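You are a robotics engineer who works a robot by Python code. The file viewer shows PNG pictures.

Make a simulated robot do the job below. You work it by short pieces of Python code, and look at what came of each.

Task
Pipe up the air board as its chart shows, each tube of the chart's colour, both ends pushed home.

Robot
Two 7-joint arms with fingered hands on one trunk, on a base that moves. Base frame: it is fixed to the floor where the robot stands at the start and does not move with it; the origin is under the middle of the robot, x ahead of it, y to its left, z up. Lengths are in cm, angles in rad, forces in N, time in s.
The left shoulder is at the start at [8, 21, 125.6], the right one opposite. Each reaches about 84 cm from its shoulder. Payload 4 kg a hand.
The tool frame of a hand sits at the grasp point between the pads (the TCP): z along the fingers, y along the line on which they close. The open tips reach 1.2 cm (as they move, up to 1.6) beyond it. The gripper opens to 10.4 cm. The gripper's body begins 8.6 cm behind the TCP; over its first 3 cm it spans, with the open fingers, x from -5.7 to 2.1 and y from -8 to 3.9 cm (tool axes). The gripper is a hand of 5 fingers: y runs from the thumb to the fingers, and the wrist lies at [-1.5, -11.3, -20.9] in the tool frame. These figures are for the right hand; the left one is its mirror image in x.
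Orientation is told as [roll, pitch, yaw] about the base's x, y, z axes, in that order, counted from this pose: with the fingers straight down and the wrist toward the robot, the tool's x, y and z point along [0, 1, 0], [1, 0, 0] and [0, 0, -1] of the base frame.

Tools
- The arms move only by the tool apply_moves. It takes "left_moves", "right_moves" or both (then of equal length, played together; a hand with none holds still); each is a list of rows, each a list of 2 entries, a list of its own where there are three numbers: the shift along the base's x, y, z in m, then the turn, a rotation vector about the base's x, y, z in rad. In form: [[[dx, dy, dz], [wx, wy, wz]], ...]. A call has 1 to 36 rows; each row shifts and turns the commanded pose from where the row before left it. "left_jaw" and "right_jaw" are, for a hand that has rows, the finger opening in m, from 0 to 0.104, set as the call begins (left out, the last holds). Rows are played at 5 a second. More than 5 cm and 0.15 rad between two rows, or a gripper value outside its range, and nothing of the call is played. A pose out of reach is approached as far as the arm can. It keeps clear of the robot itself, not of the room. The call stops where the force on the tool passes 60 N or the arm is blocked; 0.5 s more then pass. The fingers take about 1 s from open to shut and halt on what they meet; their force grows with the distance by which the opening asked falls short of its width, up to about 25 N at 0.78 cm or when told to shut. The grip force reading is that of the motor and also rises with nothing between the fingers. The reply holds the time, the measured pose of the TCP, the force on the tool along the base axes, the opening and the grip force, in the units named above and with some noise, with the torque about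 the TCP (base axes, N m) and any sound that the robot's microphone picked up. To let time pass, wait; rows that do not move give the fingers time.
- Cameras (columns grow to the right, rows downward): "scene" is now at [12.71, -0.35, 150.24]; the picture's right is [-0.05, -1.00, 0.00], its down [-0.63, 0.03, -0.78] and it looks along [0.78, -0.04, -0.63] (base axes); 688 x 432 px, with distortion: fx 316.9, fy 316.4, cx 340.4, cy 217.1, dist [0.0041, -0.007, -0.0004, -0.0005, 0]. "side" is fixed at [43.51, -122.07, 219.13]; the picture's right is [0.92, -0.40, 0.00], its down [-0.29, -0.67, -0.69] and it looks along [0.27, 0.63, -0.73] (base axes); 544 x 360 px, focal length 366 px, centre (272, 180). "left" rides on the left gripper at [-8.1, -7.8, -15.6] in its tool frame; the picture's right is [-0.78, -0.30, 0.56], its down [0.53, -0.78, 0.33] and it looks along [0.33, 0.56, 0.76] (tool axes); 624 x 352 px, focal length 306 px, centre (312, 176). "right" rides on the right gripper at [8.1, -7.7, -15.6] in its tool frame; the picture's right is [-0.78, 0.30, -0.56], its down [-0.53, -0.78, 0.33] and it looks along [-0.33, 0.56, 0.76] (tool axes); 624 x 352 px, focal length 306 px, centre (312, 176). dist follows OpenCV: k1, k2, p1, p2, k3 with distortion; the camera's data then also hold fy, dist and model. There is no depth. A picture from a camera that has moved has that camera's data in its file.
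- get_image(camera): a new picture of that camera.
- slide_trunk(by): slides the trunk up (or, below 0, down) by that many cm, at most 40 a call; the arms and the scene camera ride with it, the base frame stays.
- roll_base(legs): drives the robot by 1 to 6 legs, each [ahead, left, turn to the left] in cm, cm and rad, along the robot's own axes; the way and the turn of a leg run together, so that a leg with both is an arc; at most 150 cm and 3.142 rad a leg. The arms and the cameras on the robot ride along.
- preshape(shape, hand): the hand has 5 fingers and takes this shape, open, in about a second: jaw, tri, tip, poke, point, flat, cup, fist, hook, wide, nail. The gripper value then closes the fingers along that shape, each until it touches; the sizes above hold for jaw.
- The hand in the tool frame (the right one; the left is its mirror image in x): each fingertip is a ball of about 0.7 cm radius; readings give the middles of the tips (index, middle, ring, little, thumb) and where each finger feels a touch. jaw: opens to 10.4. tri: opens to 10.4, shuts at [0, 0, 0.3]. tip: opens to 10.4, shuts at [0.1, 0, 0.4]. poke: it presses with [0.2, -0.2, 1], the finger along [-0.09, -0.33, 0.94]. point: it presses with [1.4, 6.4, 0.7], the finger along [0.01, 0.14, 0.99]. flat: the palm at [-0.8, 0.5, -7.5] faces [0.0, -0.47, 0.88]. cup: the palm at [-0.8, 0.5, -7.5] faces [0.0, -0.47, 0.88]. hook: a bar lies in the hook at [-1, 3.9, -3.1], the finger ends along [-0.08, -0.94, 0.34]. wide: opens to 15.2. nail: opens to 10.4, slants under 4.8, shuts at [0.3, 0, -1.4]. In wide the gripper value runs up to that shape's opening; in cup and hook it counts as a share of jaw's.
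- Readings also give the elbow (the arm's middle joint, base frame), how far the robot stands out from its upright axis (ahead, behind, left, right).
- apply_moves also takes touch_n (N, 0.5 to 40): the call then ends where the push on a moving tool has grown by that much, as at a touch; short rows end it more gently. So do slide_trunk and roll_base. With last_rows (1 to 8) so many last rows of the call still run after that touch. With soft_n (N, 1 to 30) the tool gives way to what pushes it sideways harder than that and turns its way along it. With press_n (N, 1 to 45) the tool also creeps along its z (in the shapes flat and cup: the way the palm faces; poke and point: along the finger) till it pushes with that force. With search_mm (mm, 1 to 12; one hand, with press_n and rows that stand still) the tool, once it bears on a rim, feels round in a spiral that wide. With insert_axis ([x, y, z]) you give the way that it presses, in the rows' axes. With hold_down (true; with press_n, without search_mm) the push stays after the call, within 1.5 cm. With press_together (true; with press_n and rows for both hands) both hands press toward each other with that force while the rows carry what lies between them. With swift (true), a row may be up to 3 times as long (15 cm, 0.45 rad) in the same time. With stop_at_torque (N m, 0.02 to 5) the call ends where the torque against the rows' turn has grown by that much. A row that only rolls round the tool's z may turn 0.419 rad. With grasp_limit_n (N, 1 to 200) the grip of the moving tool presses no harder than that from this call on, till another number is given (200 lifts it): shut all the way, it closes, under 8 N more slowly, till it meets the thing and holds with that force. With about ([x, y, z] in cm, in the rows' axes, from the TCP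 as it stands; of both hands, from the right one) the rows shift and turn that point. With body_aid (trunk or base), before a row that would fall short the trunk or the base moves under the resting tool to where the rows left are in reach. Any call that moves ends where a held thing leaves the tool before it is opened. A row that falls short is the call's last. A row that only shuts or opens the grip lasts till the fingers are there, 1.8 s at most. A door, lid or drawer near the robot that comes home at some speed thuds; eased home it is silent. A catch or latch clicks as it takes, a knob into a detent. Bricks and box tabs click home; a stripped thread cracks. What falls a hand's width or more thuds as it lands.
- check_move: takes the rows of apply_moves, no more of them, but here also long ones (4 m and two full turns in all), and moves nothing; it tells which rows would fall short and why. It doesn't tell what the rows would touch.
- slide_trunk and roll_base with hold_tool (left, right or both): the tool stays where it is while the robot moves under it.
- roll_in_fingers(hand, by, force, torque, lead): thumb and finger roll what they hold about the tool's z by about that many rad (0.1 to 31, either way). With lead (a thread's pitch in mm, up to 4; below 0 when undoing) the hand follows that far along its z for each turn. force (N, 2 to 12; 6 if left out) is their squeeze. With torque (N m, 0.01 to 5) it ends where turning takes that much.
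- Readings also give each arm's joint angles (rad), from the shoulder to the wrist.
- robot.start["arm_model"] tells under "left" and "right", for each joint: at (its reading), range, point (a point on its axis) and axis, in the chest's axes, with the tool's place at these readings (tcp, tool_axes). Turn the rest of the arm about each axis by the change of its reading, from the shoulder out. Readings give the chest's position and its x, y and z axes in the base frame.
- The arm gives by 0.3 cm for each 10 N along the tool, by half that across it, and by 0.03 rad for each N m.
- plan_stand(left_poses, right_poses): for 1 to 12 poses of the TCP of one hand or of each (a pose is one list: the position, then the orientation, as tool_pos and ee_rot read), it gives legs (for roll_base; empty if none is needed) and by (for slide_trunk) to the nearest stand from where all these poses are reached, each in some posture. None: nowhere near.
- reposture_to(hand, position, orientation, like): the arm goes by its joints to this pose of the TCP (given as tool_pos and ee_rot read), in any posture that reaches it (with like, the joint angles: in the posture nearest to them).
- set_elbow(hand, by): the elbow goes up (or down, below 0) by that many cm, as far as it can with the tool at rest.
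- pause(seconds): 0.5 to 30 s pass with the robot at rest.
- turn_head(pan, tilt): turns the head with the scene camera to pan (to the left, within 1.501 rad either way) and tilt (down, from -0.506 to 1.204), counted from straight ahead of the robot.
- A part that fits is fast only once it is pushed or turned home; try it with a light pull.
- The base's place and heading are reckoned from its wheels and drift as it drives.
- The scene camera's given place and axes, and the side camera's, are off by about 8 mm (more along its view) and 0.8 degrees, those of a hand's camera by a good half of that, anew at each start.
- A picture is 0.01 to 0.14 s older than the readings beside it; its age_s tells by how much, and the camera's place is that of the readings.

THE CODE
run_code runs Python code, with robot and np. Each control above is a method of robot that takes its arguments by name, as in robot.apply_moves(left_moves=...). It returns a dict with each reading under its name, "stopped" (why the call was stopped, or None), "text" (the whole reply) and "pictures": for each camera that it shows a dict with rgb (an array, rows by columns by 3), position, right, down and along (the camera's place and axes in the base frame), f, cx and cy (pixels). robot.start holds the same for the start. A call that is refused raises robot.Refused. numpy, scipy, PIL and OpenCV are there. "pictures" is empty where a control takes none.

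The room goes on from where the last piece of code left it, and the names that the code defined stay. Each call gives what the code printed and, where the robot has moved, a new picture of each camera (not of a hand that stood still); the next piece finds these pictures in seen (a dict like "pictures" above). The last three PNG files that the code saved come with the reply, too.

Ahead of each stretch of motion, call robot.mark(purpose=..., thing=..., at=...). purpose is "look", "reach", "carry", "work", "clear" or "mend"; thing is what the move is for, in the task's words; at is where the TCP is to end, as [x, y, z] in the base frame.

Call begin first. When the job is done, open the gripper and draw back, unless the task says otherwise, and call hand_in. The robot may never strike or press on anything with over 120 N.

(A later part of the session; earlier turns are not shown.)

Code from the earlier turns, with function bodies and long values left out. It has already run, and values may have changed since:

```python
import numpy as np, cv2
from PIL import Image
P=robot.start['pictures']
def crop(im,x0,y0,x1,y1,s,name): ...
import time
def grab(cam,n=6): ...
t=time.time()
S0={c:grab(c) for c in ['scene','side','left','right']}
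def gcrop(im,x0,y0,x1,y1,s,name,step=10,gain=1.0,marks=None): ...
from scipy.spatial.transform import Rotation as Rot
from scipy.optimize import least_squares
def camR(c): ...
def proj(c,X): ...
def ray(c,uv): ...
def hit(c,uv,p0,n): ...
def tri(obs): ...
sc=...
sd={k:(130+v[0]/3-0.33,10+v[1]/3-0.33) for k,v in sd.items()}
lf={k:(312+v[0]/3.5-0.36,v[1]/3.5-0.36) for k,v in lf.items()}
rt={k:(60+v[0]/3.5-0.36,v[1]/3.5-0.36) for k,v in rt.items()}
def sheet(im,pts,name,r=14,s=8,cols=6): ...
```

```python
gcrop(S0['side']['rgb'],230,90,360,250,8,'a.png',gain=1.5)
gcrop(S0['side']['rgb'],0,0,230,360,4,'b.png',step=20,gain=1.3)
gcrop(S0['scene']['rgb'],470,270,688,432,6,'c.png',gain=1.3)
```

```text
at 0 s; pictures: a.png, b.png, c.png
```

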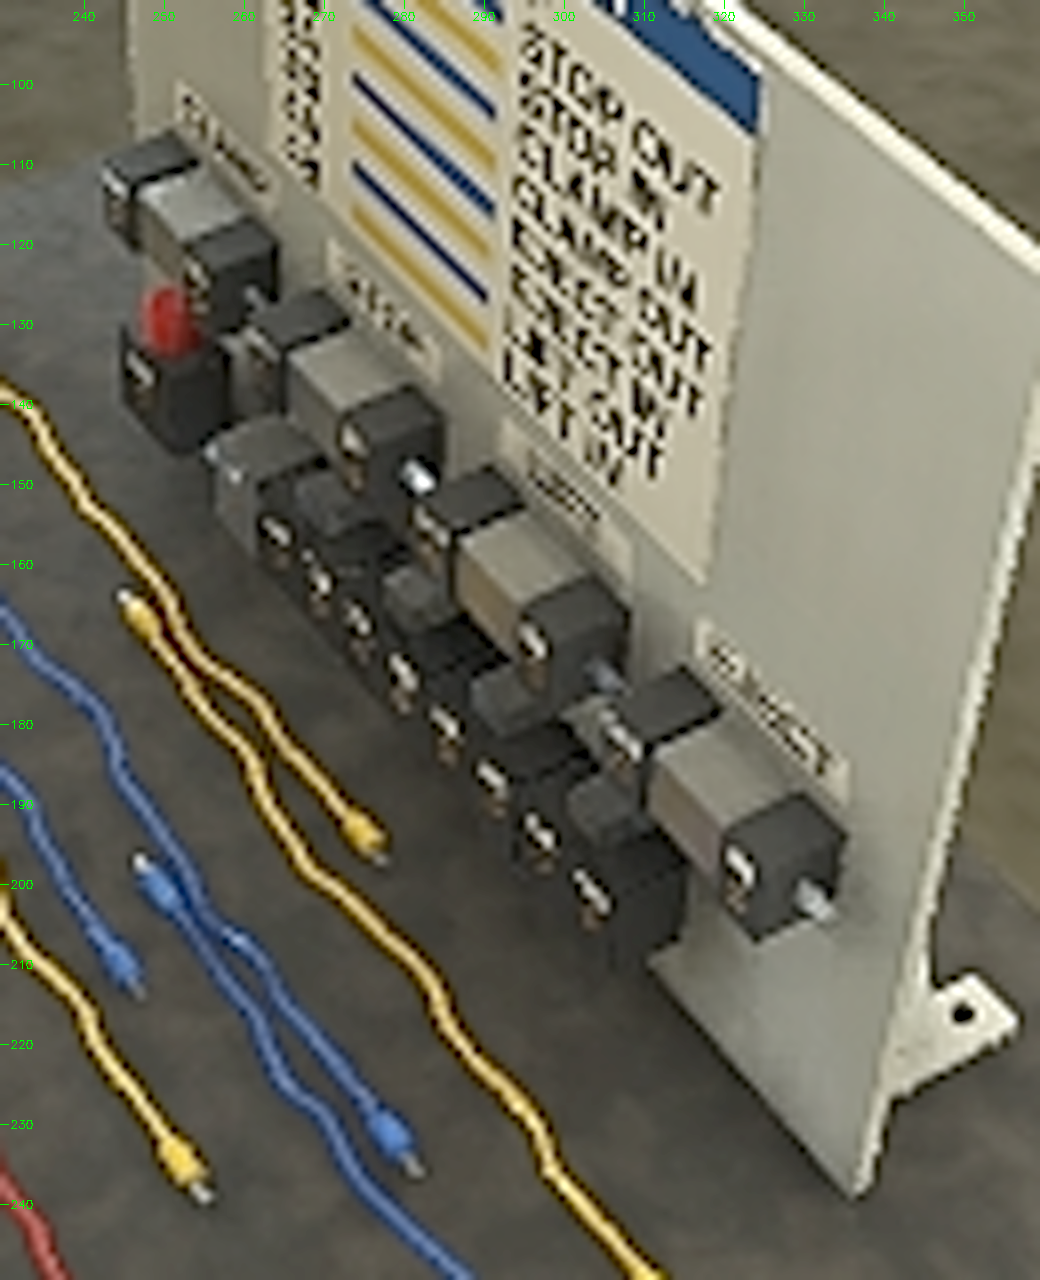

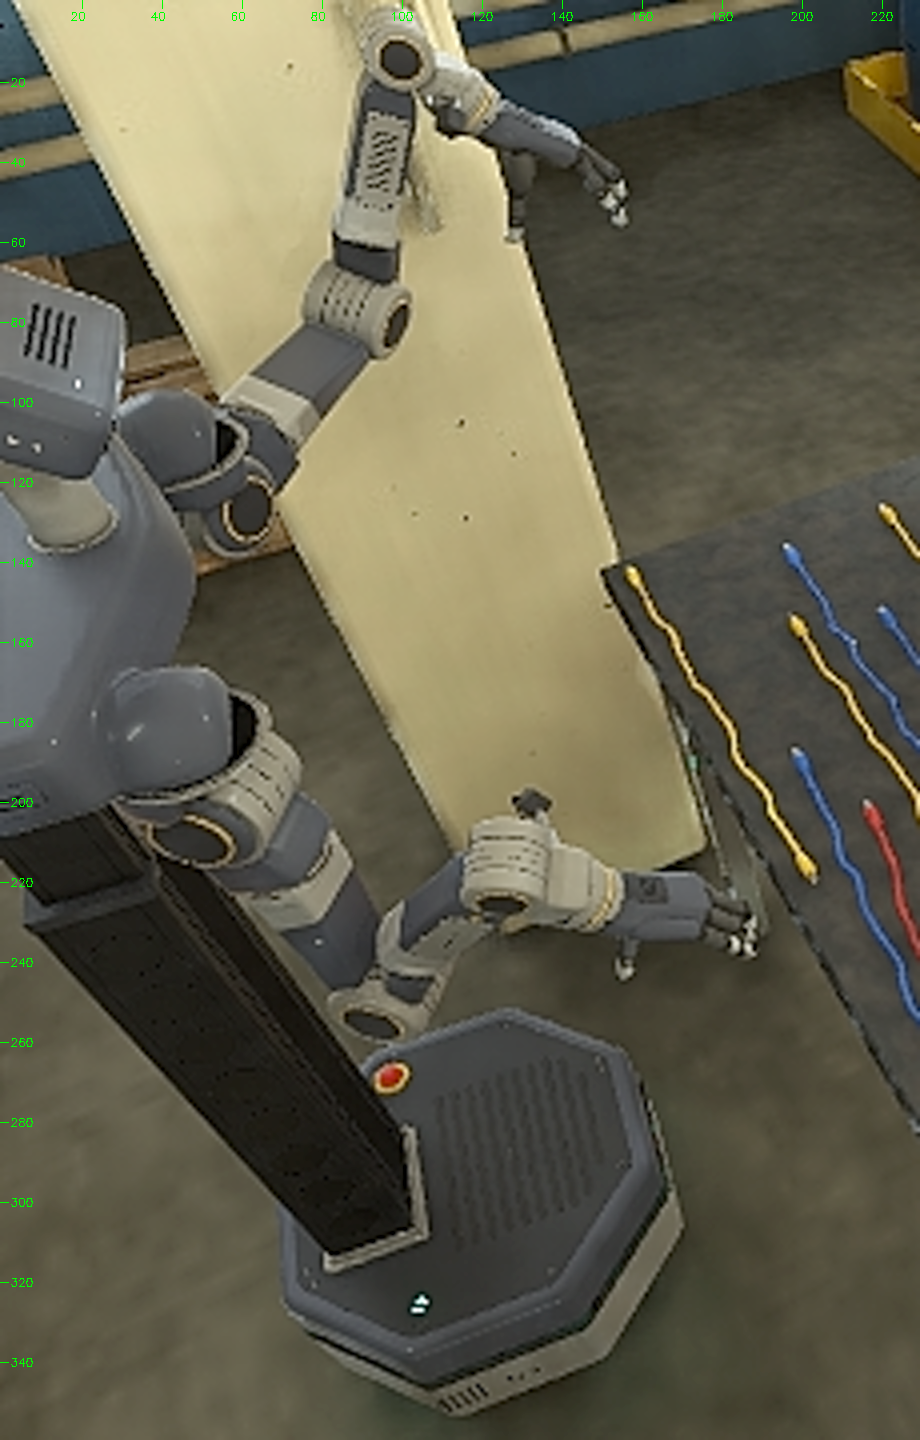

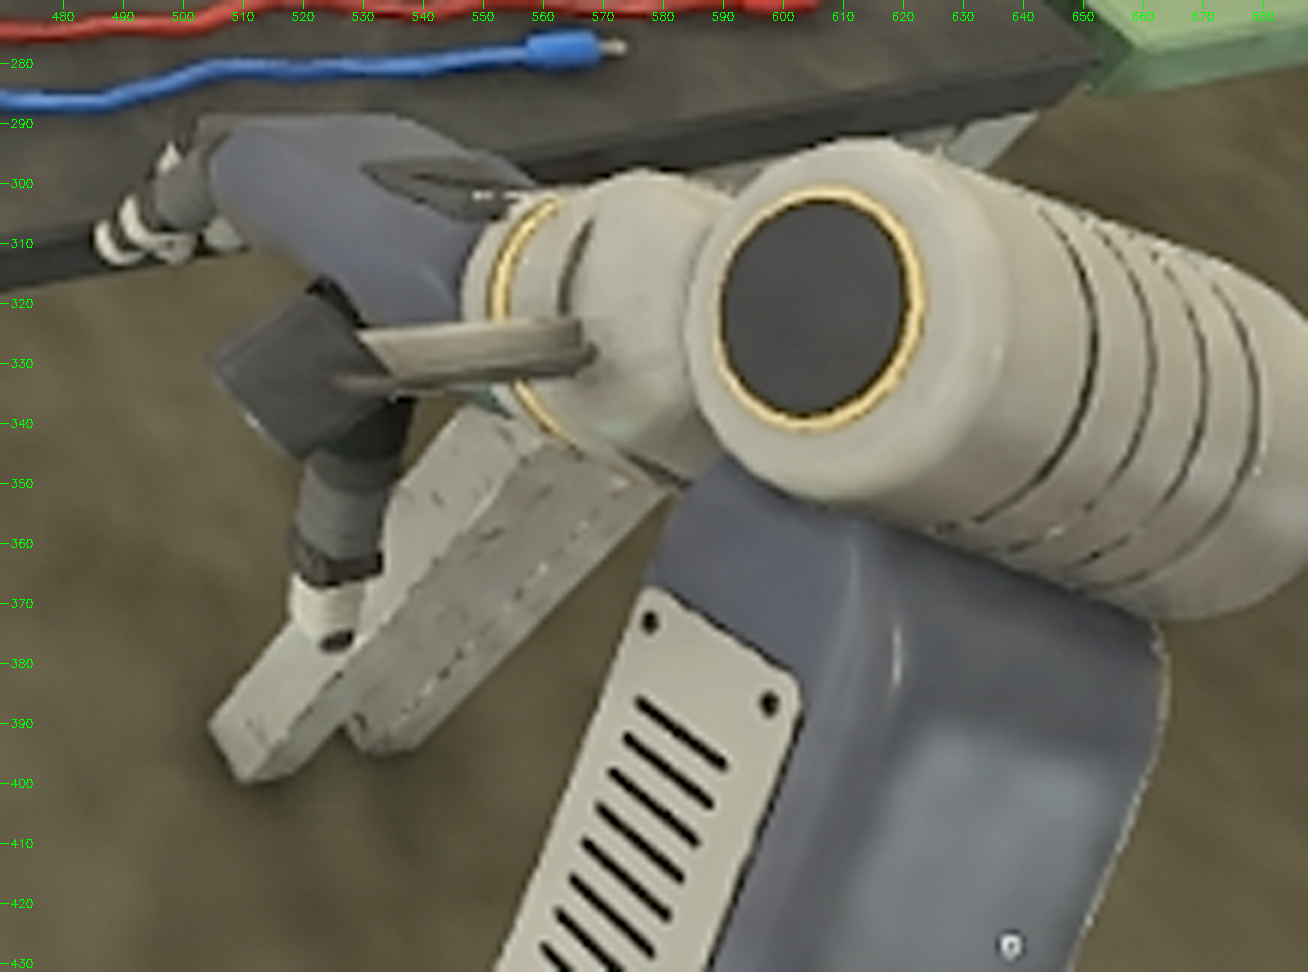

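```python
R0=np.array([[0,1,0],[1,0,0],[0,0,-1.]]).T
def toolR(rpy): return Rot.from_euler('xyz',rpy).as_matrix()@R0
def rpy_of(R): return Rot.from_matrix(R@R0.T).as_euler('xyz')
def sleeve_c(im,p,col,r):
    # centroid of the thick part
    s=6;x0=int(round(p[0]))-16;y0=int(round(p[1]))-16
    pad=cv2.copyMakeBorder(im,60,60,60,60,cv2.BORDER_REPLICATE)
    a=cv2.resize(pad[y0+60:y0+92,x0+60:x0+92],None,fx=s,fy=s,interpolation=cv2.INTER_CUBIC).astype(float)
    v={'Y':(a[...,0]+a[...,1])/2-a[...,2],'B':a[...,2]-a[...,0],'R':a[...,0]-a[...,1]}[col]
    c=v[16*s-9:16*s+15,16*s-9:16*s+15]
    m=(v>0.5*np.percentile(c,70)).astype(np.uint8)
    D=cv2.distanceTransform(m,cv2.DIST_L2,5)
    rm=D[16*s-15:16*s+21,16*s-15:16*s+21].max()
    k=int(rm*0.75);o=cv2.morphologyEx(m,cv2.MORPH_OPEN,cv2.getStructuringElement(cv2.MORPH_ELLIPSE,(2*k+1,2*k+1)))
    n,l,st,ce=cv2.connectedComponentsWithStats(o)
    i=1+np.argmin(np.linalg.norm(ce[1:]-16.5*s,axis=1))
    return np.array([x0+(ce[i,0]+.5)/s-.5,y0+(ce[i,1]+.5)/s-.5])
PL={'scene':{k:sleeve_c(S0['scene']['rgb'],v,k[0],0) for k,v in sc.items()},'side':{k:sleeve_c(S0['side']['rgb'],v,k[0],0) for k,v in sd.items()},
'left':{k:sleeve_c(S0['left']['rgb'],v,k[0],0) for k,v in lf.items()},'right':{k:np.array(v) for k,v in rt.items()}}
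PL['scene']['Y2L']=np.array([315.2,223.5]);PL['scene']['B2L']=np.array([388.3,237.2])
names_up=['CLAMP OUT','CLAMP IN','STOP OUT','STOP IN','LIFT OUT','LIFT IN','EJECT OUT','EJECT IN']
names_lo=['AIR','P','1A','1B','2A','2B','3A','3B','4A','4B']
pu=[(120,337),(342,318),(515,304),(723,286),(885,273),(1082,256),(1236,243),(1421,228)]
plo=[(204,574),(443,550),(542,540),(633,530),(724,521),(814,512),(902,503),(988,494),(1073,485),(1158,476)]
PO={'scene':{k:np.array([240+v[0]/6-.42,100+v[1]/6-.42]) for k,v in zip(names_up+names_lo,pu+plo)}}
ps={'EJECT IN':(738,901),'LIFT IN':(535,675),'STOP IN':(355,465),'4B':(592,914),'4A':(541,860),'3B':(494,804),'3A':(449,750),'2B':(405,698),'2A':(363,648),'1B':(323,603),'STOP OUT':(266,377),'CLAMP IN':(199,300)}
PO['side']={k:np.array([230+v[0]/8-.44,90+v[1]/8-.44]) for k,v in ps.items()}
PO['left']={'AIR':np.array([312+549/3.5-.36,167/3.5-.36]),'CLAMP OUT':np.array([312+470/3.5-.36,20/3.5-.36])}
st=robot.start
def tips(r,h): return np.array(r[h+'_tool_pos'])+np.array(r[h+'_fingertips'])@toolR(r[h+'_ee_rot']).T
TR=tips(st,'right');TL=tips(st,'left')
known=[('scene',TR[4],(470+330/6-.42,270+628/6-.42),1.5),('scene',TR[0],(470+117/6,270+246/6),1.5),('side',TR[4],(626/4-.4,970/4-.4),0.7),('side',TL[4],(514/4-.4,235/4-.4),0.7)]
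def pert(c,e):
    d=dict(c);R=camR(c);R2=Rot.from_rotvec(e[3:]).as_matrix()@R
    d['position']=c['position']+R.T@e[:3];d['right'],d['down'],d['along']=R2;return d
cams=['scene','side','left','right'];keys=list(sc);pk=names_up+names_lo
def unpack(x):
    E={c:x[6*i:6*i+6] for i,c in enumerate(cams)};zt=x[24];XY=x[25:61].reshape(18,2);bx,th,zu,zl,du=x[61:66];s=x[66:84]
    n=np.array([np.cos(th),np.sin(th),0]);t=np.array([-np.sin(th),np.cos(th),0])
    ports={k:np.array([bx,0,0])+t*s[i]+n*(du if i<8 else 0)+np.array([0,0,zu if i<8 else zl]) for i,k in enumerate(pk)}
    return E,{k:np.r_[XY[i],zt] for i,k in enumerate(keys)},ports
def res(x):
    E,pl,po=unpack(x);C={c:pert(S0[c],E[c]) for c in cams};r=[]
    for c in cams:
        f=1 if c in('scene','side') else 0.55
        r+=list(E[c][:3]/np.array([.5,.5,.8])/f)+list(E[c][3:]/0.009/f)
        for k,v in PL[c].items(): r+=list((proj(C[c],pl[k])[0]-v)/0.5)
        for k,v in PO.get(c,{}).items(): r+=list((proj(C[c],po[k])[0]-v)/(0.25 if c!='side' else .6))
    for c,X,uv,sg in known: r+=list((proj(C[c],X)[0]-uv)/sg)
    return np.array(r)
x0=np.r_[np.zeros(24),89,np.array([hit(S0['scene'],sc[k],[0,0,89],[0,0,1])[:2] for k in keys]).ravel(),90,0.13,108,97,0,np.linspace(15,-45,8),np.linspace(15,-35,10)]
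sol=least_squares(res,x0,loss='soft_l1');E0,plugs0,ports0=unpack(sol.x)
print(np.sqrt(np.mean(res(sol.x)**2)),E0,sol.x[61:66],sol.x[66:84],np.diff(sol.x[66:84]))
for k,v in plugs0.items():print(k,v)
for k,v in ports0.items():print(k,v)
C0={c:pert(S0[c],E0[c]) for c in cams}
zt=sol.x[24]-0.8
print('table corners',[hit(C0['scene'],u,[0,0,zt],[0,0,1]) for u in[(108,368),(653,279),(177,181)]],hit(C0['side'],(416,262),[0,0,zt],[0,0,1]))
print('board feet',[hit(C0['scene'],u,[0,0,zt],[0,0,1]) for u in[(247.8,208.5),(471,185.5)]])
print('pillar foot',[hit(C0['side'],u,[0,0,0],[0,0,1]) for u in[(176,212),(160,217)]], hit(C0['side'],(112,208),[0,60,0],[0,1,0]))
```

```text
0.4876175574977173 {'scene': array([-0.007,  0.739, -0.252,  0.016, -0.003,  0.004]), 'side': array([-0.025,  0.033,  0.651,  0.01 , -0.   , -0.001]), 'left': array([-0.004, -0.016,  0.068, -0.002,  0.001,  0.002]), 'right': array([ 0.235, -0.043,  0.744,  0.001, -0.   , -0.001])} [ 91.885   0.137 107.466  94.02    0.028] [ 17.766   7.811  -0.202 -10.117 -18.084 -28.05  -36.046 -45.942  15.791   3.828  -1.251  -6.005 -10.799 -15.617 -20.399 -25.14  -29.893 -34.7  ] [ -9.955  -8.013  -9.915  -7.967  -9.966  -7.995  -9.896  61.734 -11.963  -5.079  -4.754  -4.794  -4.818  -4.782  -4.741  -4.753  -4.808]
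Y1L [82.305 38.099 87.064]
Y1R [ 90.023 -18.309  87.064]
Y2L [84.541  3.501 87.064]
Y2R [ 91.3   -53.196  87.064]
B1L [75.532 17.806 87.064]
B1R [ 82.742 -38.677  87.064]
B2L [ 77.668 -17.711  87.064]
B2R [ 85.277 -73.988  87.064]
B3L [67.495 34.801 87.064]
B3R [ 73.411 -21.603  87.064]
Y3L [64.282 20.832 87.064]
Y3R [ 71.663 -35.631  87.064]
RL [ 63.465 -13.611  87.064]
RR [ 63.3   -70.555  87.064]
B4L [58.191 -2.267 87.064]
B4R [ 60.843 -59.303  87.064]
Y4L [46.656 39.372 87.064]
Y4R [ 54.261 -16.963  87.064]
CLAMP OUT [ 89.483  17.603 107.466]
CLAMP IN [ 90.845   7.742 107.466]
STOP OUT [ 91.941  -0.196 107.466]
STOP IN [ 93.296 -10.018 107.466]
LIFT OUT [ 94.386 -17.911 107.466]
LIFT IN [ 95.749 -27.783 107.466]
EJECT OUT [ 96.842 -35.703 107.466]
EJECT IN [ 98.196 -45.507 107.466]
AIR [89.725 15.643 94.02 ]
P [91.361  3.792 94.02 ]
1A [92.056 -1.239 94.02 ]
1B [92.706 -5.949 94.02 ]
2A [ 93.362 -10.698  94.02 ]
2B [ 94.021 -15.47   94.02 ]
3A [ 94.674 -20.207  94.02 ]
3B [ 95.323 -24.904  94.02 ]
4A [ 95.973 -29.612  94.02 ]
4B [ 96.63  -34.374  94.02 ]
table corners [array([43.192, 43.987, 86.264]), array([ 59.914, -83.1  ,  86.264]), array([110.715,  53.468,  86.264])] [128.316 -74.531  86.264]
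board feet [array([93.577, 25.303, 86.264]), array([103.645, -51.686,  86.264])]
pillar foot [array([45.016, 63.092,  0.   ]), array([32.966, 63.218, -0.   ])] [ 6.608 60.    27.741]
at 0 s; pictures: none, as the robot has not moved
```

```python
AM=robot.start['arm_model']
def FK(h,q):
    m=AM[h];R=np.eye(3);p=np.zeros(3);pts=[];axs=[]
    for i in range(7):
        a=np.array(m['axis'][i]);a=a/np.linalg.norm(a);c=np.array(m['point'][i])
        pts.append(R@c+p);axs.append(R@a)
        Ri=Rot.from_rotvec(a*(q[i]-m['at'][i])).as_matrix()
        p=R@(c-Ri@c)+p;R=R@Ri
    return R@np.array(m['tcp'])+p,R@np.array(m['tool_axes']).T,np.array(pts),np.array(axs)
def IK(h,p,R,q0,it=60,pull=0.0,qc=None):
    lo,hi=np.array(AM[h]['range']).T;q=np.clip(np.array(q0,float),lo,hi)
    for k in range(it):
        P,Rm,pts,axs=FK(h,q)
        e=np.r_[(p-P)/30,Rot.from_matrix(R@Rm.T).as_rotvec()]
        J=np.vstack([np.cross(axs,P-pts).T/30,axs.T])
        Jp=J.T@np.linalg.inv(J@J.T+1e-3*np.eye(6));dq=Jp@e
        if pull and k<it-8:
            u=(q-(lo+hi)/2)/((hi-lo)/2);g=-u**5
            dq+=(np.eye(7)-Jp@J)@g*pull
        elif np.linalg.norm(e)<1e-3:break
        q=np.clip(q+dq*min(1,0.4/max(1e-9,np.abs(dq).max())),lo,hi)
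    P,Rm,pts,axs=FK(h,q)
    return q,np.linalg.norm(p-P)+30*np.linalg.norm(Rot.from_matrix(R@Rm.T).as_rotvec()),pts,np.minimum(q-lo,hi-q).min()
def graspR(h,ang,tilt,roll=0.):
    # nose heading ang (about z), nose on the little-finger side; tool z leans toward the nose by tilt
    a=np.array([np.cos(ang),np.sin(ang),0]);z=np.sin(tilt)*a+np.cos(tilt)*np.array([0,0,-1.])
    x=np.cos(tilt)*a+np.sin(tilt)*np.array([0,0,1.])
    if h=='right':x=-x
    R=np.stack([x,np.cross(z,x),z],1)
    return Rot.from_rotvec(a*roll).as_matrix()@R
th=0.137;nB=np.array([np.cos(th),np.sin(th),0]);tB=np.array([-np.sin(th),np.cos(th),0])
def toB(p): return np.array([p@nB,p@tB,p[2]])
T=np.radians(45)
for n0,s0,zc in[(24,-19,125.5),(27,-19,125.5),(27,-19,132)]:
    print('stand',n0,s0,zc)
    o=np.array([n0,s0,zc])
    for h in['left','right']:
        sg=1 if h=='left' else -1
        q0=np.array(AM['right']['at'])
        if h=='left': q0=np.array([0.4,0.3,-0.2,2.0,-0.3,-1.5,0.3])
        for k in keys:
            if (k[-1]=='L')!=(h=='left'):continue
            q,e,pts,mg=IK(h,toB(plugs0[k])-o,graspR(h,sg*np.pi/2,T),q0,pull=0.3,it=40)
            print(h,k,round(e,1),round(mg,2),q,pts[3]+o)
        for k in (['AIR','3A','4B','CLAMP OUT','STOP IN'] if h=='left' else ['P','1A','2B','LIFT OUT','EJECT IN']):
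            q,e,pts,mg=IK(h,toB(ports0[k])-[1.8,0,0]-o,graspR(h,0,T),q0,pull=0.3,it=40)
            print(h,k,round(e,1),round(mg,2),q,pts[3]+o)
```

```text
1.023 -0.488 -0.858 -0.164] [45.725  8.994 99.883]
left Y2L 0.0 0.59 [-0.342  0.71  -0.393  0.878 -0.712 -1.414  0.459] [ 49.123  -3.435 101.602]
left B1L 0.0 0.73 [ 0.095  0.282 -0.423  1.47  -0.751 -1.276  0.122] [38.283  3.373 96.225]
left B2L 0.0 0.3 [-0.869  1.019 -0.45   0.339 -0.549 -1.596  0.853] [ 48.303 -16.301 108.289]
left B3L 0.0 0.91 [ 0.556  0.101 -0.251  1.654 -0.456 -0.893 -0.445] [32.442  2.919 95.489]
left Y3L 0.0 0.71 [ 0.355 -0.134 -0.462  1.854 -0.823 -1.108 -0.057] [26.036  0.749 96.028]
left RL 0.0 0.14 [-1.164  0.484  0.055  1.184 -0.995 -1.868  0.63 ] [36.5   -9.292 98.044]
left B4L 0.0 0.09 [-0.528  0.093 -0.581  1.675 -0.942 -1.919  0.557] [33.305  2.32  95.508]
left Y4L 0.0 0.58 [ 0.637 -0.318  0.356  1.981  0.368 -0.739 -1.343] [23.209 -5.287 97.605]
left AIR 0.0 0.88 [ 0.647  0.746 -0.669  1.15   1.199 -1.127 -1.985] [ 46.351  14.483 102.465]
left 3A 0.0 0.88 [-0.132  0.938 -0.871  0.912  0.715 -0.651 -1.085] [ 55.195   0.354 106.805]
left 4B 0.4 0.0 [-0.702  1.295 -0.788  0.035  1.007 -0.356 -1.292] [ 54.406 -15.387 116.03 ]
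left CLAMP OUT 0.0 0.72 [ 0.717  1.015 -0.712  1.254  1.308 -1.289 -1.73 ] [ 49.508  19.125 108.457]
left STOP IN 0.0 0.94 [ 0.126  1.019 -0.752  1.276  0.826 -1.067 -1.157] [ 56.18    6.39  108.623]
right Y1R 0.0 0.68 [-0.39   0.776 -0.258  0.747 -0.787 -1.328  0.448] [ 50.126 -33.076 102.8  ]
right Y2R 0.0 1.16 [ 0.3    0.477 -0.037  1.192 -0.532 -0.838 -0.35 ] [ 43.212 -43.679  97.966]
right B1R 0.0 0.85 [ 0.03   0.223 -0.186  1.521 -0.752 -1.158 -0.012] [ 36.501 -40.573  95.837]
right B2R 0.0 1.03 [ 0.692  0.566  0.161  1.069  0.018 -0.664 -1.158] [ 43.096 -49.011  99.156]
right B3R 0.0 0.4 [-0.503  0.258 -0.243  1.483 -0.905 -1.608  0.367] [ 37.077 -37.703  96.027]
right Y3R 0.0 0.73 [ 0.06  -0.095 -0.39   1.829 -0.898 -1.278  0.105] [ 27.051 -40.542  95.819]
right RR 0.0 0.8 [ 0.722 -0.018  0.46   1.768  0.465 -0.88  -1.586] [ 30.622 -37.849  95.554]
right B4R 0.0 0.52 [ 0.558 -0.431  0.276  2.05   0.178 -0.665 -1.108] [ 19.951 -32.035  99.048]
right Y4R 4.9 0.0 [-1.028  0.127 -0.301  1.633 -0.941 -2.007  0.685] [ 33.274 -38.751  95.52 ]
right P 0.0 0.97 [-0.16   0.804 -0.55   1.008  0.62  -0.774 -1.304] [ 52.089 -37.844 103.515]
right 1A 0.0 1.08 [-0.053  0.733 -0.511  1.114  0.672 -0.849 -1.426] [ 50.568 -40.058 102.091]
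right 2B 0.0 0.95 [ 0.249  0.639 -0.432  1.241  0.867 -1.054 -1.761] [ 47.483 -44.927 100.376]
right LIFT OUT 0.0 0.72 [ 0.37   0.901 -0.531  1.372  0.963 -1.284 -1.51 ] [ 52.325 -49.135 105.579]
right EJECT IN 0.0 0.52 [ 0.799  1.15  -0.507  0.851  1.377 -1.49  -2.123] [ 49.661 -59.848 111.683]
stand 27 -19 125.5
left Y1L 0.0 1.13 [ 0.458  0.505 -0.317  1.171 -0.483 -0.882 -0.231] [46.034  8.17  98.385]
left Y2L 0.0 0.54 [-0.368  0.609 -0.349  1.027 -0.763 -1.466  0.425] [49.588 -3.047 99.872]
left B1L 0.0 0.72 [ 0.127  0.184 -0.452  1.579 -0.781 -1.287  0.108] [38.374  3.27  95.717]
left B2L 0.0 0.32 [-0.897  0.914 -0.356  0.524 -0.649 -1.689  0.818] [ 49.412 -15.302 105.738]
left B3L 0.0 0.82 [ 0.579  0.003 -0.22   1.747 -0.428 -0.867 -0.511] [32.996  1.276 95.52 ]
left Y3L 0.0 0.63 [ 0.374 -0.257 -0.449  1.935 -0.861 -1.054 -0.07 ] [25.741 -0.684 96.952]
left RL 0.0 0.08 [-1.255  0.444  0.09   1.24  -1.008 -1.924  0.65 ] [38.049 -8.665 97.585]
left B4L 0.0 0.02 [-0.39   0.049 -0.799  1.719 -0.955 -1.985  0.602] [35.394  3.235 95.5  ]
left Y4L 0.0 0.56 [ 0.589 -0.396  0.473  2.008  0.504 -0.725 -1.429] [24.286 -6.189 98.519]
left AIR 0.0 0.82 [ 0.702  0.649 -0.652  1.293  1.139 -1.186 -1.959] [ 46.87   13.736 100.698]
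left 3A 0.0 1.03 [-0.112  0.845 -0.841  1.068  0.582 -0.719 -1.01 ] [ 56.362   0.993 104.677]
left 4B 0.0 0.39 [-0.573  1.158 -0.907  0.429  0.651 -0.478 -0.829] [ 58.277 -11.389 112.406]
left CLAMP OUT 0.0 0.69 [ 0.794  0.958 -0.742  1.396  1.302 -1.319 -1.679] [ 50.401  19.768 107.106]
left STOP IN 0.0 0.88 [ 0.151  0.955 -0.759  1.417  0.768 -1.123 -1.093] [ 57.934   6.853 107.068]
right Y1R 0.0 0.62 [-0.416  0.668 -0.218  0.917 -0.822 -1.386  0.407] [ 50.547 -33.573 100.796]
right Y2R 0.0 1.15 [ 0.316  0.381 -0.026  1.322 -0.502 -0.855 -0.402] [ 43.603 -42.998  96.94 ]
right B1R 0.0 0.84 [ 0.051  0.126 -0.208  1.628 -0.764 -1.167 -0.019] [ 36.582 -40.568  95.512]
right B2R 0.0 1.14 [ 0.717  0.496  0.186  1.173  0.083 -0.703 -1.24 ] [ 44.474 -48.02   98.206]
right B3R 0.0 0.34 [-0.486  0.187 -0.317  1.567 -0.917 -1.663  0.391] [ 38.359 -38.88   95.695]
right Y3R 0.0 0.66 [ 0.125 -0.212 -0.45   1.908 -0.953 -1.246  0.11 ] [ 26.678 -39.922  96.547]
right RR 0.0 0.77 [ 0.726 -0.058  0.545  1.798  0.563 -0.916 -1.682] [ 32.896 -36.992  95.666]
right B4R 0.0 0.48 [ 0.575 -0.516  0.344  2.082  0.334 -0.631 -1.234] [ 21.356 -30.561 100.326]
right Y4R 0.0 0.45 [ 0.611 -0.698 -1.394  1.656 -1.657 -1.506  0.552] [ 17.631 -30.461 102.731]
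right P 0.0 1.12 [-0.154  0.712 -0.541  1.158  0.531 -0.827 -1.242] [ 53.001 -38.28  101.715]
right 1A 0.0 1.11 [-0.048  0.638 -0.497  1.259  0.596 -0.898 -1.379] [ 51.264 -40.233 100.412]
right 2B 0.0 0.9 [ 0.264  0.54  -0.413  1.383  0.816 -1.103 -1.737] [ 47.95  -44.459  98.874]
right LIFT OUT 0.0 0.68 [ 0.419  0.836 -0.559  1.512  0.947 -1.325 -1.457] [ 53.631 -49.634 104.183]
right EJECT IN 0.0 0.5 [ 0.901  1.092 -0.585  1.012  1.432 -1.503 -2.061] [ 49.937 -61.02  110.22 ]
stand 27 -19 132
left Y1L 0.0 0.94 [ 0.44   0.491 -0.318  0.972 -0.61  -0.713 -0.053] [ 45.8     7.8   104.706]
left Y2L 0.0 0.65 [-0.342  0.618 -0.471  0.812 -0.719 -1.356  0.622] [ 50.086  -2.553 106.575]
left B1L 0.0 0.86 [ 0.162  0.155 -0.495  1.392 -0.85  -1.146  0.282] [ 37.483   3.336 102.125]
left B2L 0.0 0.05 [-0.97   1.027 -0.577  0.083 -0.395 -1.461  1.042] [ 49.684 -17.909 115.085]
left B3L 0.0 1.01 [ 0.565 -0.028 -0.199  1.557 -0.534 -0.667 -0.373] [ 32.215   0.764 102.09 ]
left Y3L 0.0 0.83 [ 0.376 -0.28  -0.416  1.734 -0.967 -0.889  0.116] [ 25.142  -1.007 103.679]
left RL 0.0 0.13 [-1.024  0.437 -0.282  1.045 -0.772 -1.875  0.895] [ 40.946  -7.127 104.04 ]
left B4L 0.0 0.17 [-0.019  0.009 -1.151  1.53  -0.922 -1.837  0.777] [ 34.27    3.77  102.024]
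left Y4L 0.0 0.7 [ 0.367 -0.455  0.545  1.8    0.515 -0.46  -1.37 ] [ 21.402  -4.338 105.806]
left AIR 0.0 0.86 [ 0.659  0.571 -0.605  1.154  1.149 -1.098 -2.141] [ 45.805  11.898 105.926]
left 3A 0.0 0.88 [-0.133  0.797 -0.891  0.917  0.621 -0.534 -1.062] [ 55.379   0.732 110.215]
left 4B 0.0 0.02 [-0.725  1.172 -0.877  0.058  1.018 -0.243 -1.207] [ 56.098 -14.918 119.231]
left CLAMP OUT 0.0 0.73 [ 0.77   0.799 -0.7    1.356  1.219 -1.276 -1.824] [ 48.545  17.064 110.044]
left STOP IN 0.0 1.0 [ 0.149  0.807 -0.759  1.378  0.713 -1.003 -1.19 ] [ 54.995   6.348 110.274]
right Y1R 0.0 0.65 [-0.399  0.683 -0.316  0.685 -0.802 -1.271  0.608] [ 51.093 -33.855 107.581]
right Y2R 0.0 1.1 [ 0.295  0.36   0.004  1.132 -0.625 -0.672 -0.248] [ 43.103 -42.581 103.25 ]
right B1R 0.0 0.99 [ 0.077  0.095 -0.236  1.441 -0.851 -1.017  0.159] [ 35.664 -40.598 101.97 ]
right B2R 0.0 0.94 [ 0.731  0.482  0.181  0.974  0.138 -0.495 -1.3  ] [ 44.079 -47.917 104.538]
right B3R 0.0 0.45 [-0.348  0.166 -0.484  1.381 -0.893 -1.553  0.579] [ 38.12  -39.846 102.144]
right Y3R 0.0 0.86 [ 0.188 -0.244 -0.465  1.708 -1.037 -1.081  0.283] [ 25.78  -39.264 103.323]
right RR 0.0 0.96 [ 0.629 -0.098  0.607  1.605  0.679 -0.713 -1.817] [ 31.757 -36.442 102.32 ]
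right B4R 0.0 0.63 [ 0.484 -0.526  0.349  1.865  0.321 -0.404 -1.204] [ 20.334 -31.7   106.985]
right Y4R 0.0 0.53 [ 0.616 -0.627 -1.328  1.469 -1.605 -1.445  0.726] [ 18.967 -31.263 107.977]
right P 0.0 0.98 [-0.165  0.659 -0.561  1.013  0.585 -0.647 -1.337] [ 51.734 -38.318 107.29 ]
right 1A 0.0 1.08 [-0.056  0.579 -0.51   1.118  0.655 -0.726 -1.498] [ 49.76  -40.21  105.982]
right 2B 0.0 1.04 [ 0.248  0.472 -0.399  1.246  0.867 -0.964 -1.9  ] [ 46.218 -43.755 104.479]
right LIFT OUT 0.0 0.75 [ 0.363  0.668 -0.47   1.473  0.872 -1.253 -1.618] [ 50.521 -47.013 107.393]
right EJECT IN 0.0 0.54 [ 0.869  0.967 -0.524  0.968  1.344 -1.467 -2.192] [ 49.301 -58.82  113.571]
at 0 s; pictures: none, as the robot has not moved
```

```python
def swivel_scan(h,p,R,n=14,seed=0):
    rng=np.random.default_rng(seed);out=[]
    sg=1 if h=='left' else -1
    for i in range(n):
        q0=np.array([rng.uniform(-1,1),rng.uniform(0,1.6),rng.uniform(-1.5,0.8),1.5,rng.uniform(-1.5,1.5),-1.2,0])
        q,e,pts,mg=IK(h,p,R,q0,it=30)
        if e<0.2 and q[5]<0: out.append((mg,q,pts[3]))
    return sorted(out,key=lambda o:-o[0])
t=time.time()
for n0,s0,zc,Td in[(26,-19,125.5,42),(26,-19,131,42)]:
    o=np.array([n0,s0,zc]);print('stand',o,Td)
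    for h,k in[('left','RL'),('left','B4L'),('left','B2L'),('right','Y4R')]:
        sg=1 if h=='left' else -1
        r=swivel_scan(h,toB(plugs0[k])-o,graspR(h,sg*np.pi/2,np.radians(Td)),n=24)
        r=[x for x in r if sg*x[2][1]>12 or x[2][0]>22]
        for mg,q,el in r[:3]: print(k,round(mg,2),q,el)
print(time.time()-t)
```

```text
stand [ 26.  -19.  125.5] 42
RL 0.01 [-0.898  0.457 -0.399  1.276 -0.753 -1.999  0.751] [ 15.611  12.358 -27.691]
RL 0.0 [-0.863  0.465 -0.453  1.276 -0.724 -2.007  0.764] [ 16.133  12.511 -27.584]
RL 0.0 [-0.866  0.464 -0.449  1.276 -0.726 -2.007  0.763] [ 16.095  12.499 -27.592]
B4L 0.5 [ 0.703 -0.446 -1.45   1.749 -1.364 -1.506  0.404] [ -3.544  13.929 -26.959]
B4L 0.34 [ 0.672 -0.278 -1.562  1.749 -1.222 -1.668  0.45 ] [  0.072  17.346 -28.829]
B4L 0.32 [ 0.672 -0.262 -1.574  1.749 -1.208 -1.683  0.456] [  0.451  17.652 -28.962]
B2L 0.36 [-0.885  0.899 -0.284  0.566 -0.689 -1.651  0.803] [ 22.3     4.036 -20.133]
B2L 0.35 [-0.873  0.9   -0.325  0.568 -0.655 -1.658  0.81 ] [ 22.598   4.228 -20.075]
B2L 0.35 [-0.869  0.902 -0.341  0.567 -0.642 -1.66   0.813] [ 22.722   4.281 -20.027]
Y4R 0.47 [ 0.603 -0.622 -1.434  1.695 -1.548 -1.537  0.534] [ -7.921 -12.663 -24.238]
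Y4R 0.41 [ 0.591 -0.566 -1.473  1.696 -1.499 -1.592  0.536] [ -6.839 -13.661 -25.218]
Y4R 0.28 [ 0.58  -0.429 -1.585  1.695 -1.376 -1.729  0.555] [ -3.738 -15.918 -27.295]
stand [ 26 -19 131] 42
RL 0.16 [-1.037  0.417 -0.2    1.121 -0.809 -1.843  0.849] [ 13.398  12.216 -28.184]
RL 0.15 [-0.997  0.421 -0.263  1.121 -0.779 -1.855  0.861] [ 13.919  12.406 -28.132]
RL 0.15 [-0.987  0.422 -0.279  1.121 -0.772 -1.858  0.864] [ 14.051  12.444 -28.115]
B4L 0.64 [ 0.682 -0.469 -1.325  1.594 -1.394 -1.369  0.549] [ -4.309  13.604 -26.54 ]
B4L 0.63 [ 0.676 -0.458 -1.331  1.594 -1.383 -1.38   0.551] [ -4.121  13.867 -26.695]
B4L 0.55 [ 0.635 -0.383 -1.368  1.594 -1.311 -1.454  0.568] [ -2.719  15.621 -27.666]
B2L 0.25 [-0.846  0.992 -0.89   0.285 -0.119 -1.523  1.037] [ 25.127   3.677 -17.403]
B2L 0.25 [-0.851  0.987 -0.84   0.285 -0.165 -1.522  1.03 ] [ 24.9     3.636 -17.586]
B2L 0.25 [-0.848  0.991 -0.875  0.283 -0.132 -1.522  1.035] [ 25.054   3.644 -17.444]
Y4R 0.54 [ 0.604 -0.612 -1.332  1.543 -1.546 -1.43   0.682] [ -7.83  -12.665 -24.297]
Y4R 0.51 [ 0.579 -0.55  -1.376  1.543 -1.482 -1.494  0.686] [ -6.699 -13.95  -25.381]
Y4R 0.36 [ 0.533 -0.397 -1.495  1.543 -1.322 -1.646  0.712] [ -3.334 -16.821 -27.616]
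2.1349399089813232
at 0 s; pictures: none, as the robot has not moved
```

```python
robot.mark(purpose="reach",thing="tube ends on the table",at=[39.6,-31.25,98.0])
r=robot.preshape(shape="tip",hand="right");print(r['text'])
r=robot.preshape(shape="tip",hand="left");print(r['text'])
```

```text
clock: 0.9
left_tool_pos: [50.85, 42.24, 135.9]
left_ee_rot: [-0.003, 0.002, 0.001]
left_force: [0.2, 0.1, 0.0]
left_wrist_torque: [-0.03, 0.0, 0.0]
left_opening: 10.37
left_gripper_force: 0.0
left_shape: jaw
left_fingertips: [[-0.56, 5.8, 0.22], [1.04, 5.97, 0.38], [2.82, 6.0, 0.03], [4.29, 5.66, -1.9], [0.01, -5.9, 0.22]]
left_joint angles: [0.887, 1.777, -0.403, 1.061, 1.012, -2.014, -0.028]
left_elbow: [26.1, 44.74, 130.08]
right_tool_pos: [39.59, -31.28, 98.02]
right_ee_rot: [-0.002, 0.001, -0.001]
right_force: [-0.4, 0.3, -0.2]
right_wrist_torque: [0.01, -0.01, -0.01]
right_opening: 10.3
right_gripper_force: 0.0
right_shape: tip
right_fingertips: [[0.1, 5.8, 0.39], [-0.9, -0.28, -4.39], [-2.48, -0.85, -4.99], [-3.63, -0.89, -5.51], [-0.03, -5.95, 0.16]]
right_joint angles: [0.419, 0.202, 0.131, 2.185, 0.304, -1.806, -0.394]
right_elbow: [11.95, -22.53, 95.96]
trunk travel left (down, up): [-63.1, 20.9]
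robot x, y, heading: [0.14, 0.12, -0.003]
stands out: [58.4, 27.0, 51.6, 37.6]
chest position: [0.24, 0.04, 125.54]
chest axes: [[1.0, 0.0, -0.0021], [0.0, 1.0, -0.0007], [0.0021, 0.0007, 1.0]]
head pan, tilt: [-0.049, 0.677]
clock: 1.8
left_tool_pos: [50.86, 42.24, 135.89]
left_ee_rot: [-0.003, 0.002, 0.001]
left_force: [-0.5, -0.1, 0.1]
left_wrist_torque: [-0.03, -0.01, -0.01]
left_opening: 10.33
left_gripper_force: 0.1
left_shape: tip
left_fingertips: [[-0.14, 5.8, 0.31], [0.91, -0.34, -4.24], [2.46, -0.71, -4.99], [3.54, -0.89, -5.47], [0.01, -5.9, 0.22]]
left_joint angles: [0.887, 1.777, -0.403, 1.061, 1.012, -2.014, -0.028]
left_elbow: [26.1, 44.74, 130.08]
right_tool_pos: [39.6, -31.28, 98.01]
right_ee_rot: [-0.002, 0.001, -0.001]
right_force: [0.1, 0.0, -0.4]
right_wrist_torque: [-0.01, -0.02, -0.01]
right_opening: 10.39
right_gripper_force: 0.0
right_shape: tip
right_fingertips: [[-0.04, 5.78, 0.15], [-0.93, -0.21, -4.72], [-2.52, -0.66, -5.46], [-3.65, -0.81, -6.08], [-0.06, -5.97, 0.19]]
right_joint angles: [0.419, 0.202, 0.131, 2.183, 0.305, -1.806, -0.396]
right_elbow: [12.14, -22.43, 95.65]
trunk travel left (down, up): [-63.1, 20.9]
robot x, y, heading: [0.14, 0.12, -0.003]
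stands out: [57.5, 27.0, 51.6, 37.6]
chest position: [0.24, 0.03, 125.54]
chest axes: [[1.0, 0.0, -0.0021], [0.0, 1.0, -0.0007], [0.0021, 0.0007, 1.0]]
head pan, tilt: [-0.049, 0.677]
at 2 s; pictures: scene, side
```

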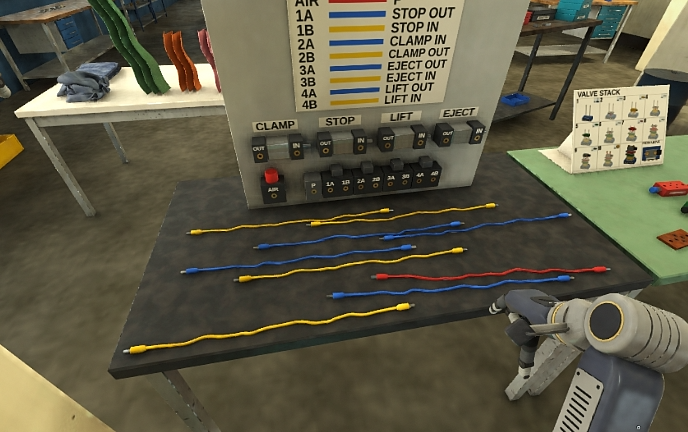

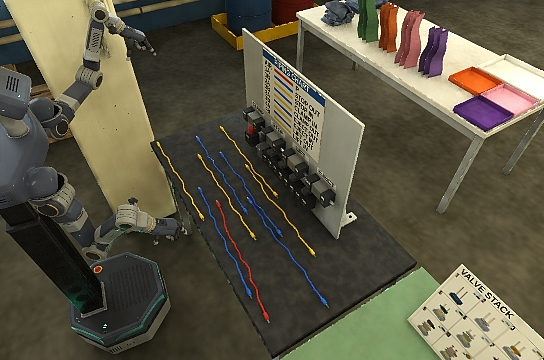

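```python
S1={c:grab(c,3) for c in ['left','right','side']}
gcrop(S1['right']['rgb'],200,60,624,352,3,'a.png',step=20,gain=1.2)
gcrop(S1['left']['rgb'],0,60,424,352,3,'b.png',step=20,gain=1.2)
a=gcrop(S1['side']['rgb'],90,0,180,70,8,None,gain=1.2);b=gcrop(S1['side']['rgb'],110,185,200,255,8,None,gain=1.2)
Image.fromarray(np.hstack([a,b])).save('c.png')
```

```text
at 2 s; pictures: a.png, b.png, c.png
```

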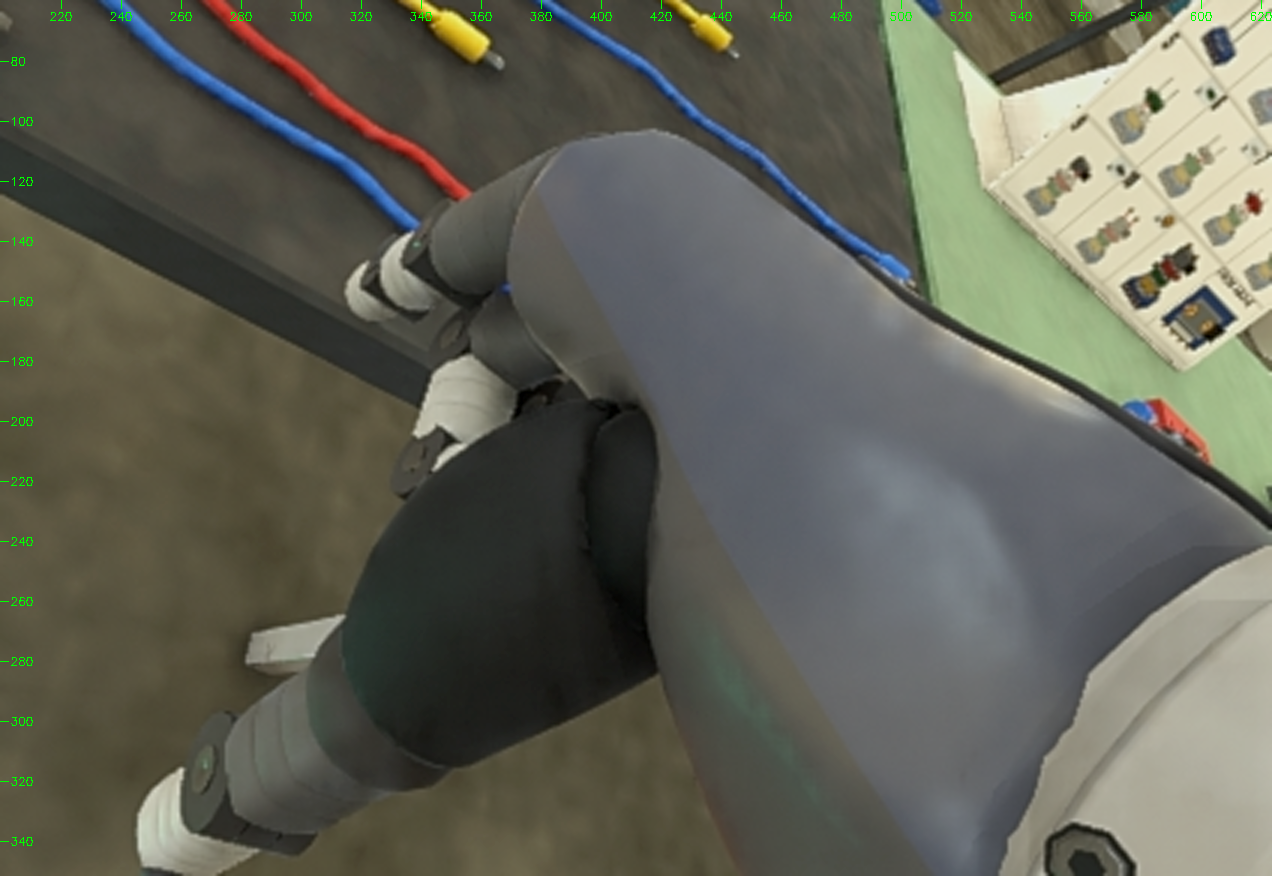

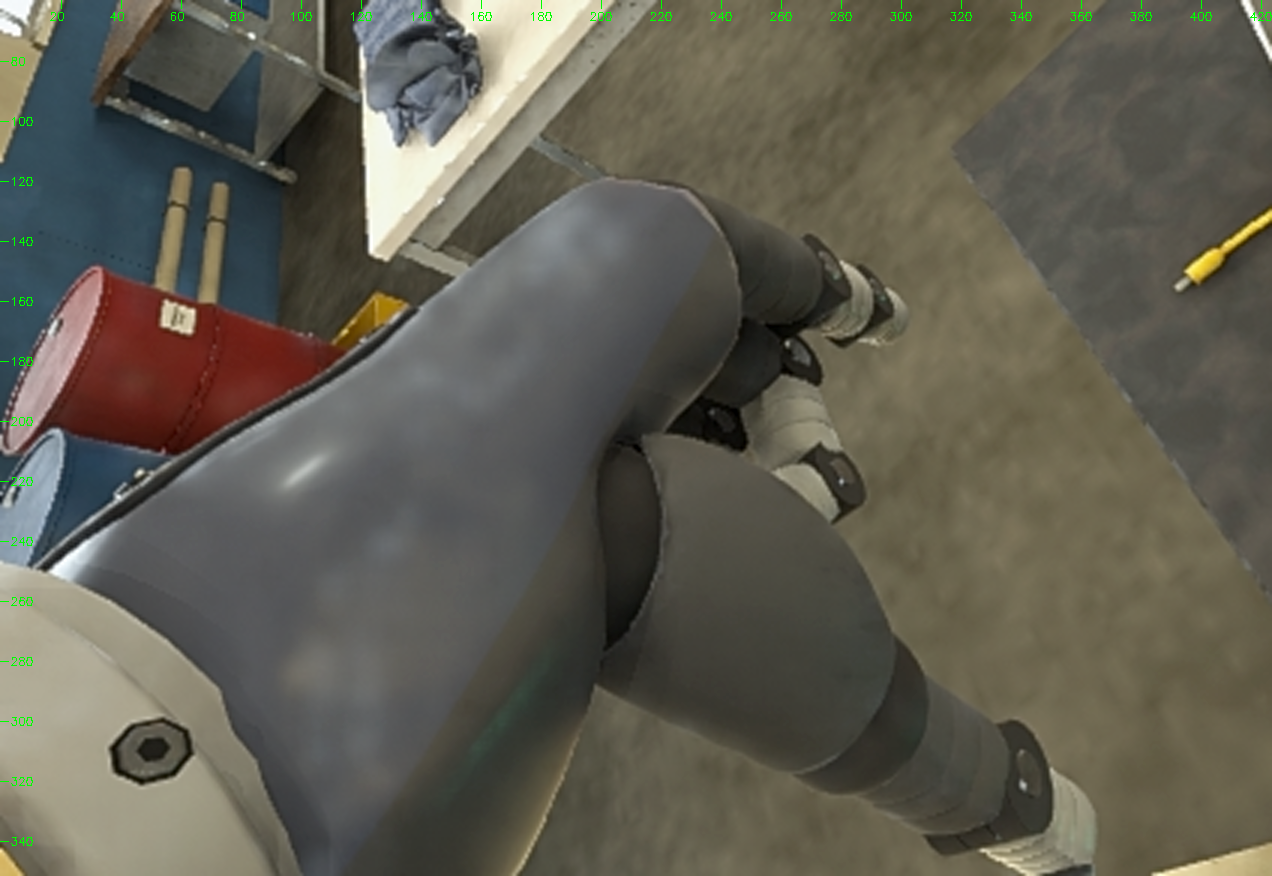

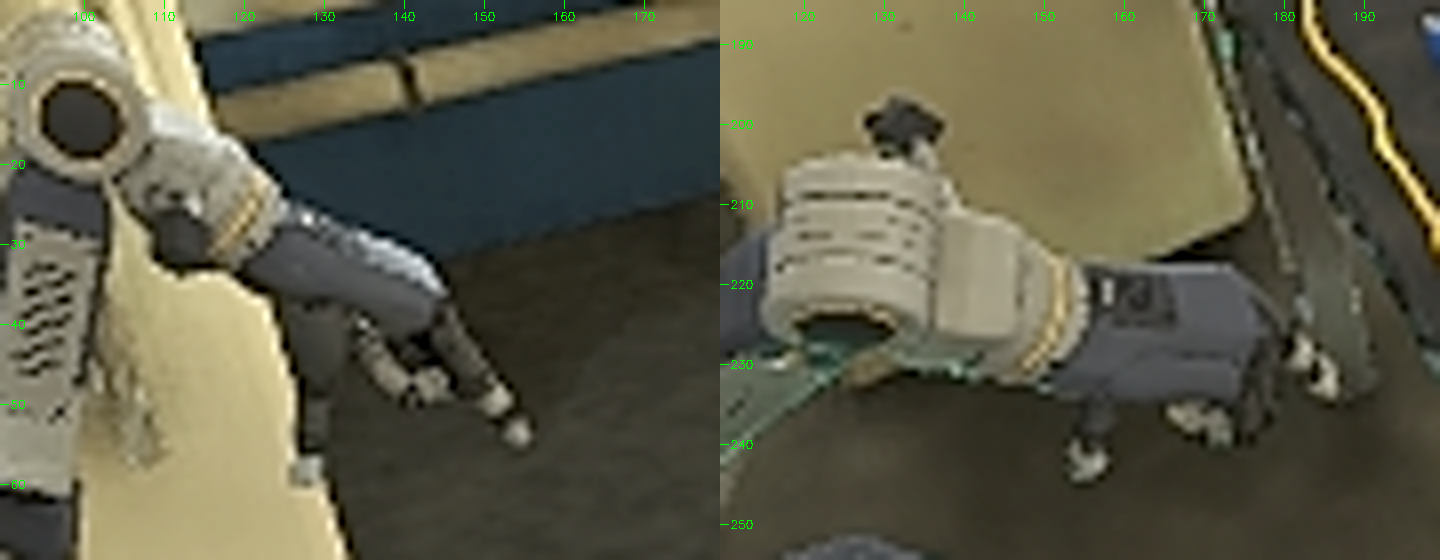

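```python
robot.mark(purpose="reach",thing="air board and its tubes",at=[72.3,-40.8,98.0])
r=robot.roll_base(legs=[[27.6,-17.2,0.14]]);print(r['text'])
r=robot.turn_head(pan=0.0,tilt=0.93);print(r['text'])
LAST=r
```

```text
clock: 4.6
left_tool_pos: [73.34, 33.87, 135.99]
left_ee_rot: [-0.001, 0.002, 0.14]
left_force: [-0.1, 0.2, 0.7]
left_wrist_torque: [0.04, -0.01, -0.01]
left_opening: 10.38
left_gripper_force: 0.0
left_shape: tip
left_fingertips: [[-0.02, 5.79, 0.14], [0.85, -0.26, -4.69], [2.52, -0.77, -5.47], [3.74, -0.84, -6.06], [0.01, -6.01, 0.15]]
left_joint angles: [0.887, 1.777, -0.403, 1.061, 1.012, -2.014, -0.028]
left_elbow: [48.61, 32.76, 130.12]
right_tool_pos: [72.25, -40.58, 98.05]
right_ee_rot: [-0.003, 0.001, 0.139]
right_force: [0.3, -0.3, -0.1]
right_wrist_torque: [-0.03, -0.02, 0.0]
right_opening: 10.39
right_gripper_force: 0.0
right_shape: tip
right_fingertips: [[-0.04, 5.78, 0.15], [-0.93, -0.21, -4.72], [-2.52, -0.66, -5.46], [-3.65, -0.81, -6.08], [-0.06, -5.97, 0.19]]
right_joint angles: [0.419, 0.204, 0.131, 2.185, 0.304, -1.808, -0.394]
right_elbow: [43.74, -35.52, 95.58]
trunk travel left (down, up): [-63.1, 20.9]
robot x, y, heading: [28.92, -15.09, 0.141]
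stands out: [57.6, 27.0, 51.6, 37.6]
chest position: [29.17, -14.84, 125.68]
chest axes: [[0.9903, 0.1387, -0.0023], [-0.1387, 0.9903, -0.0005], [0.0022, 0.0009, 1.0]]
head pan, tilt: [-0.049, 0.677]
clock: 5.8
left_tool_pos: [73.32, 33.9, 135.98]
left_ee_rot: [-0.001, 0.002, 0.14]
left_force: [0.0, 0.2, 0.6]
left_wrist_torque: [0.05, 0.0, 0.02]
left_opening: 10.38
left_gripper_force: 0.0
left_shape: tip
left_fingertips: [[-0.02, 5.79, 0.14], [0.85, -0.26, -4.69], [2.52, -0.77, -5.47], [3.74, -0.84, -6.06], [0.01, -6.01, 0.15]]
left_joint angles: [0.887, 1.777, -0.403, 1.061, 1.012, -2.014, -0.028]
left_elbow: [48.61, 32.76, 130.12]
right_tool_pos: [72.24, -40.58, 98.04]
right_ee_rot: [-0.003, 0.001, 0.139]
right_force: [-0.2, -1.1, -0.3]
right_wrist_torque: [0.0, 0.0, 0.01]
right_opening: 10.39
right_gripper_force: 0.0
right_shape: tip
right_fingertips: [[-0.04, 5.78, 0.15], [-0.93, -0.21, -4.72], [-2.52, -0.66, -5.46], [-3.65, -0.81, -6.08], [-0.06, -5.97, 0.19]]
right_joint angles: [0.419, 0.204, 0.131, 2.185, 0.304, -1.808, -0.394]
right_elbow: [43.74, -35.52, 95.58]
trunk travel left (down, up): [-63.1, 20.9]
robot x, y, heading: [28.92, -15.09, 0.141]
stands out: [57.6, 27.0, 51.6, 37.6]
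chest position: [29.15, -14.83, 125.68]
chest axes: [[0.9903, 0.1388, -0.0022], [-0.1388, 0.9903, -0.0007], [0.0021, 0.001, 1.0]]
head pan, tilt: [0.0, 0.932]
at 6 s; pictures: scene, right, left, side
```

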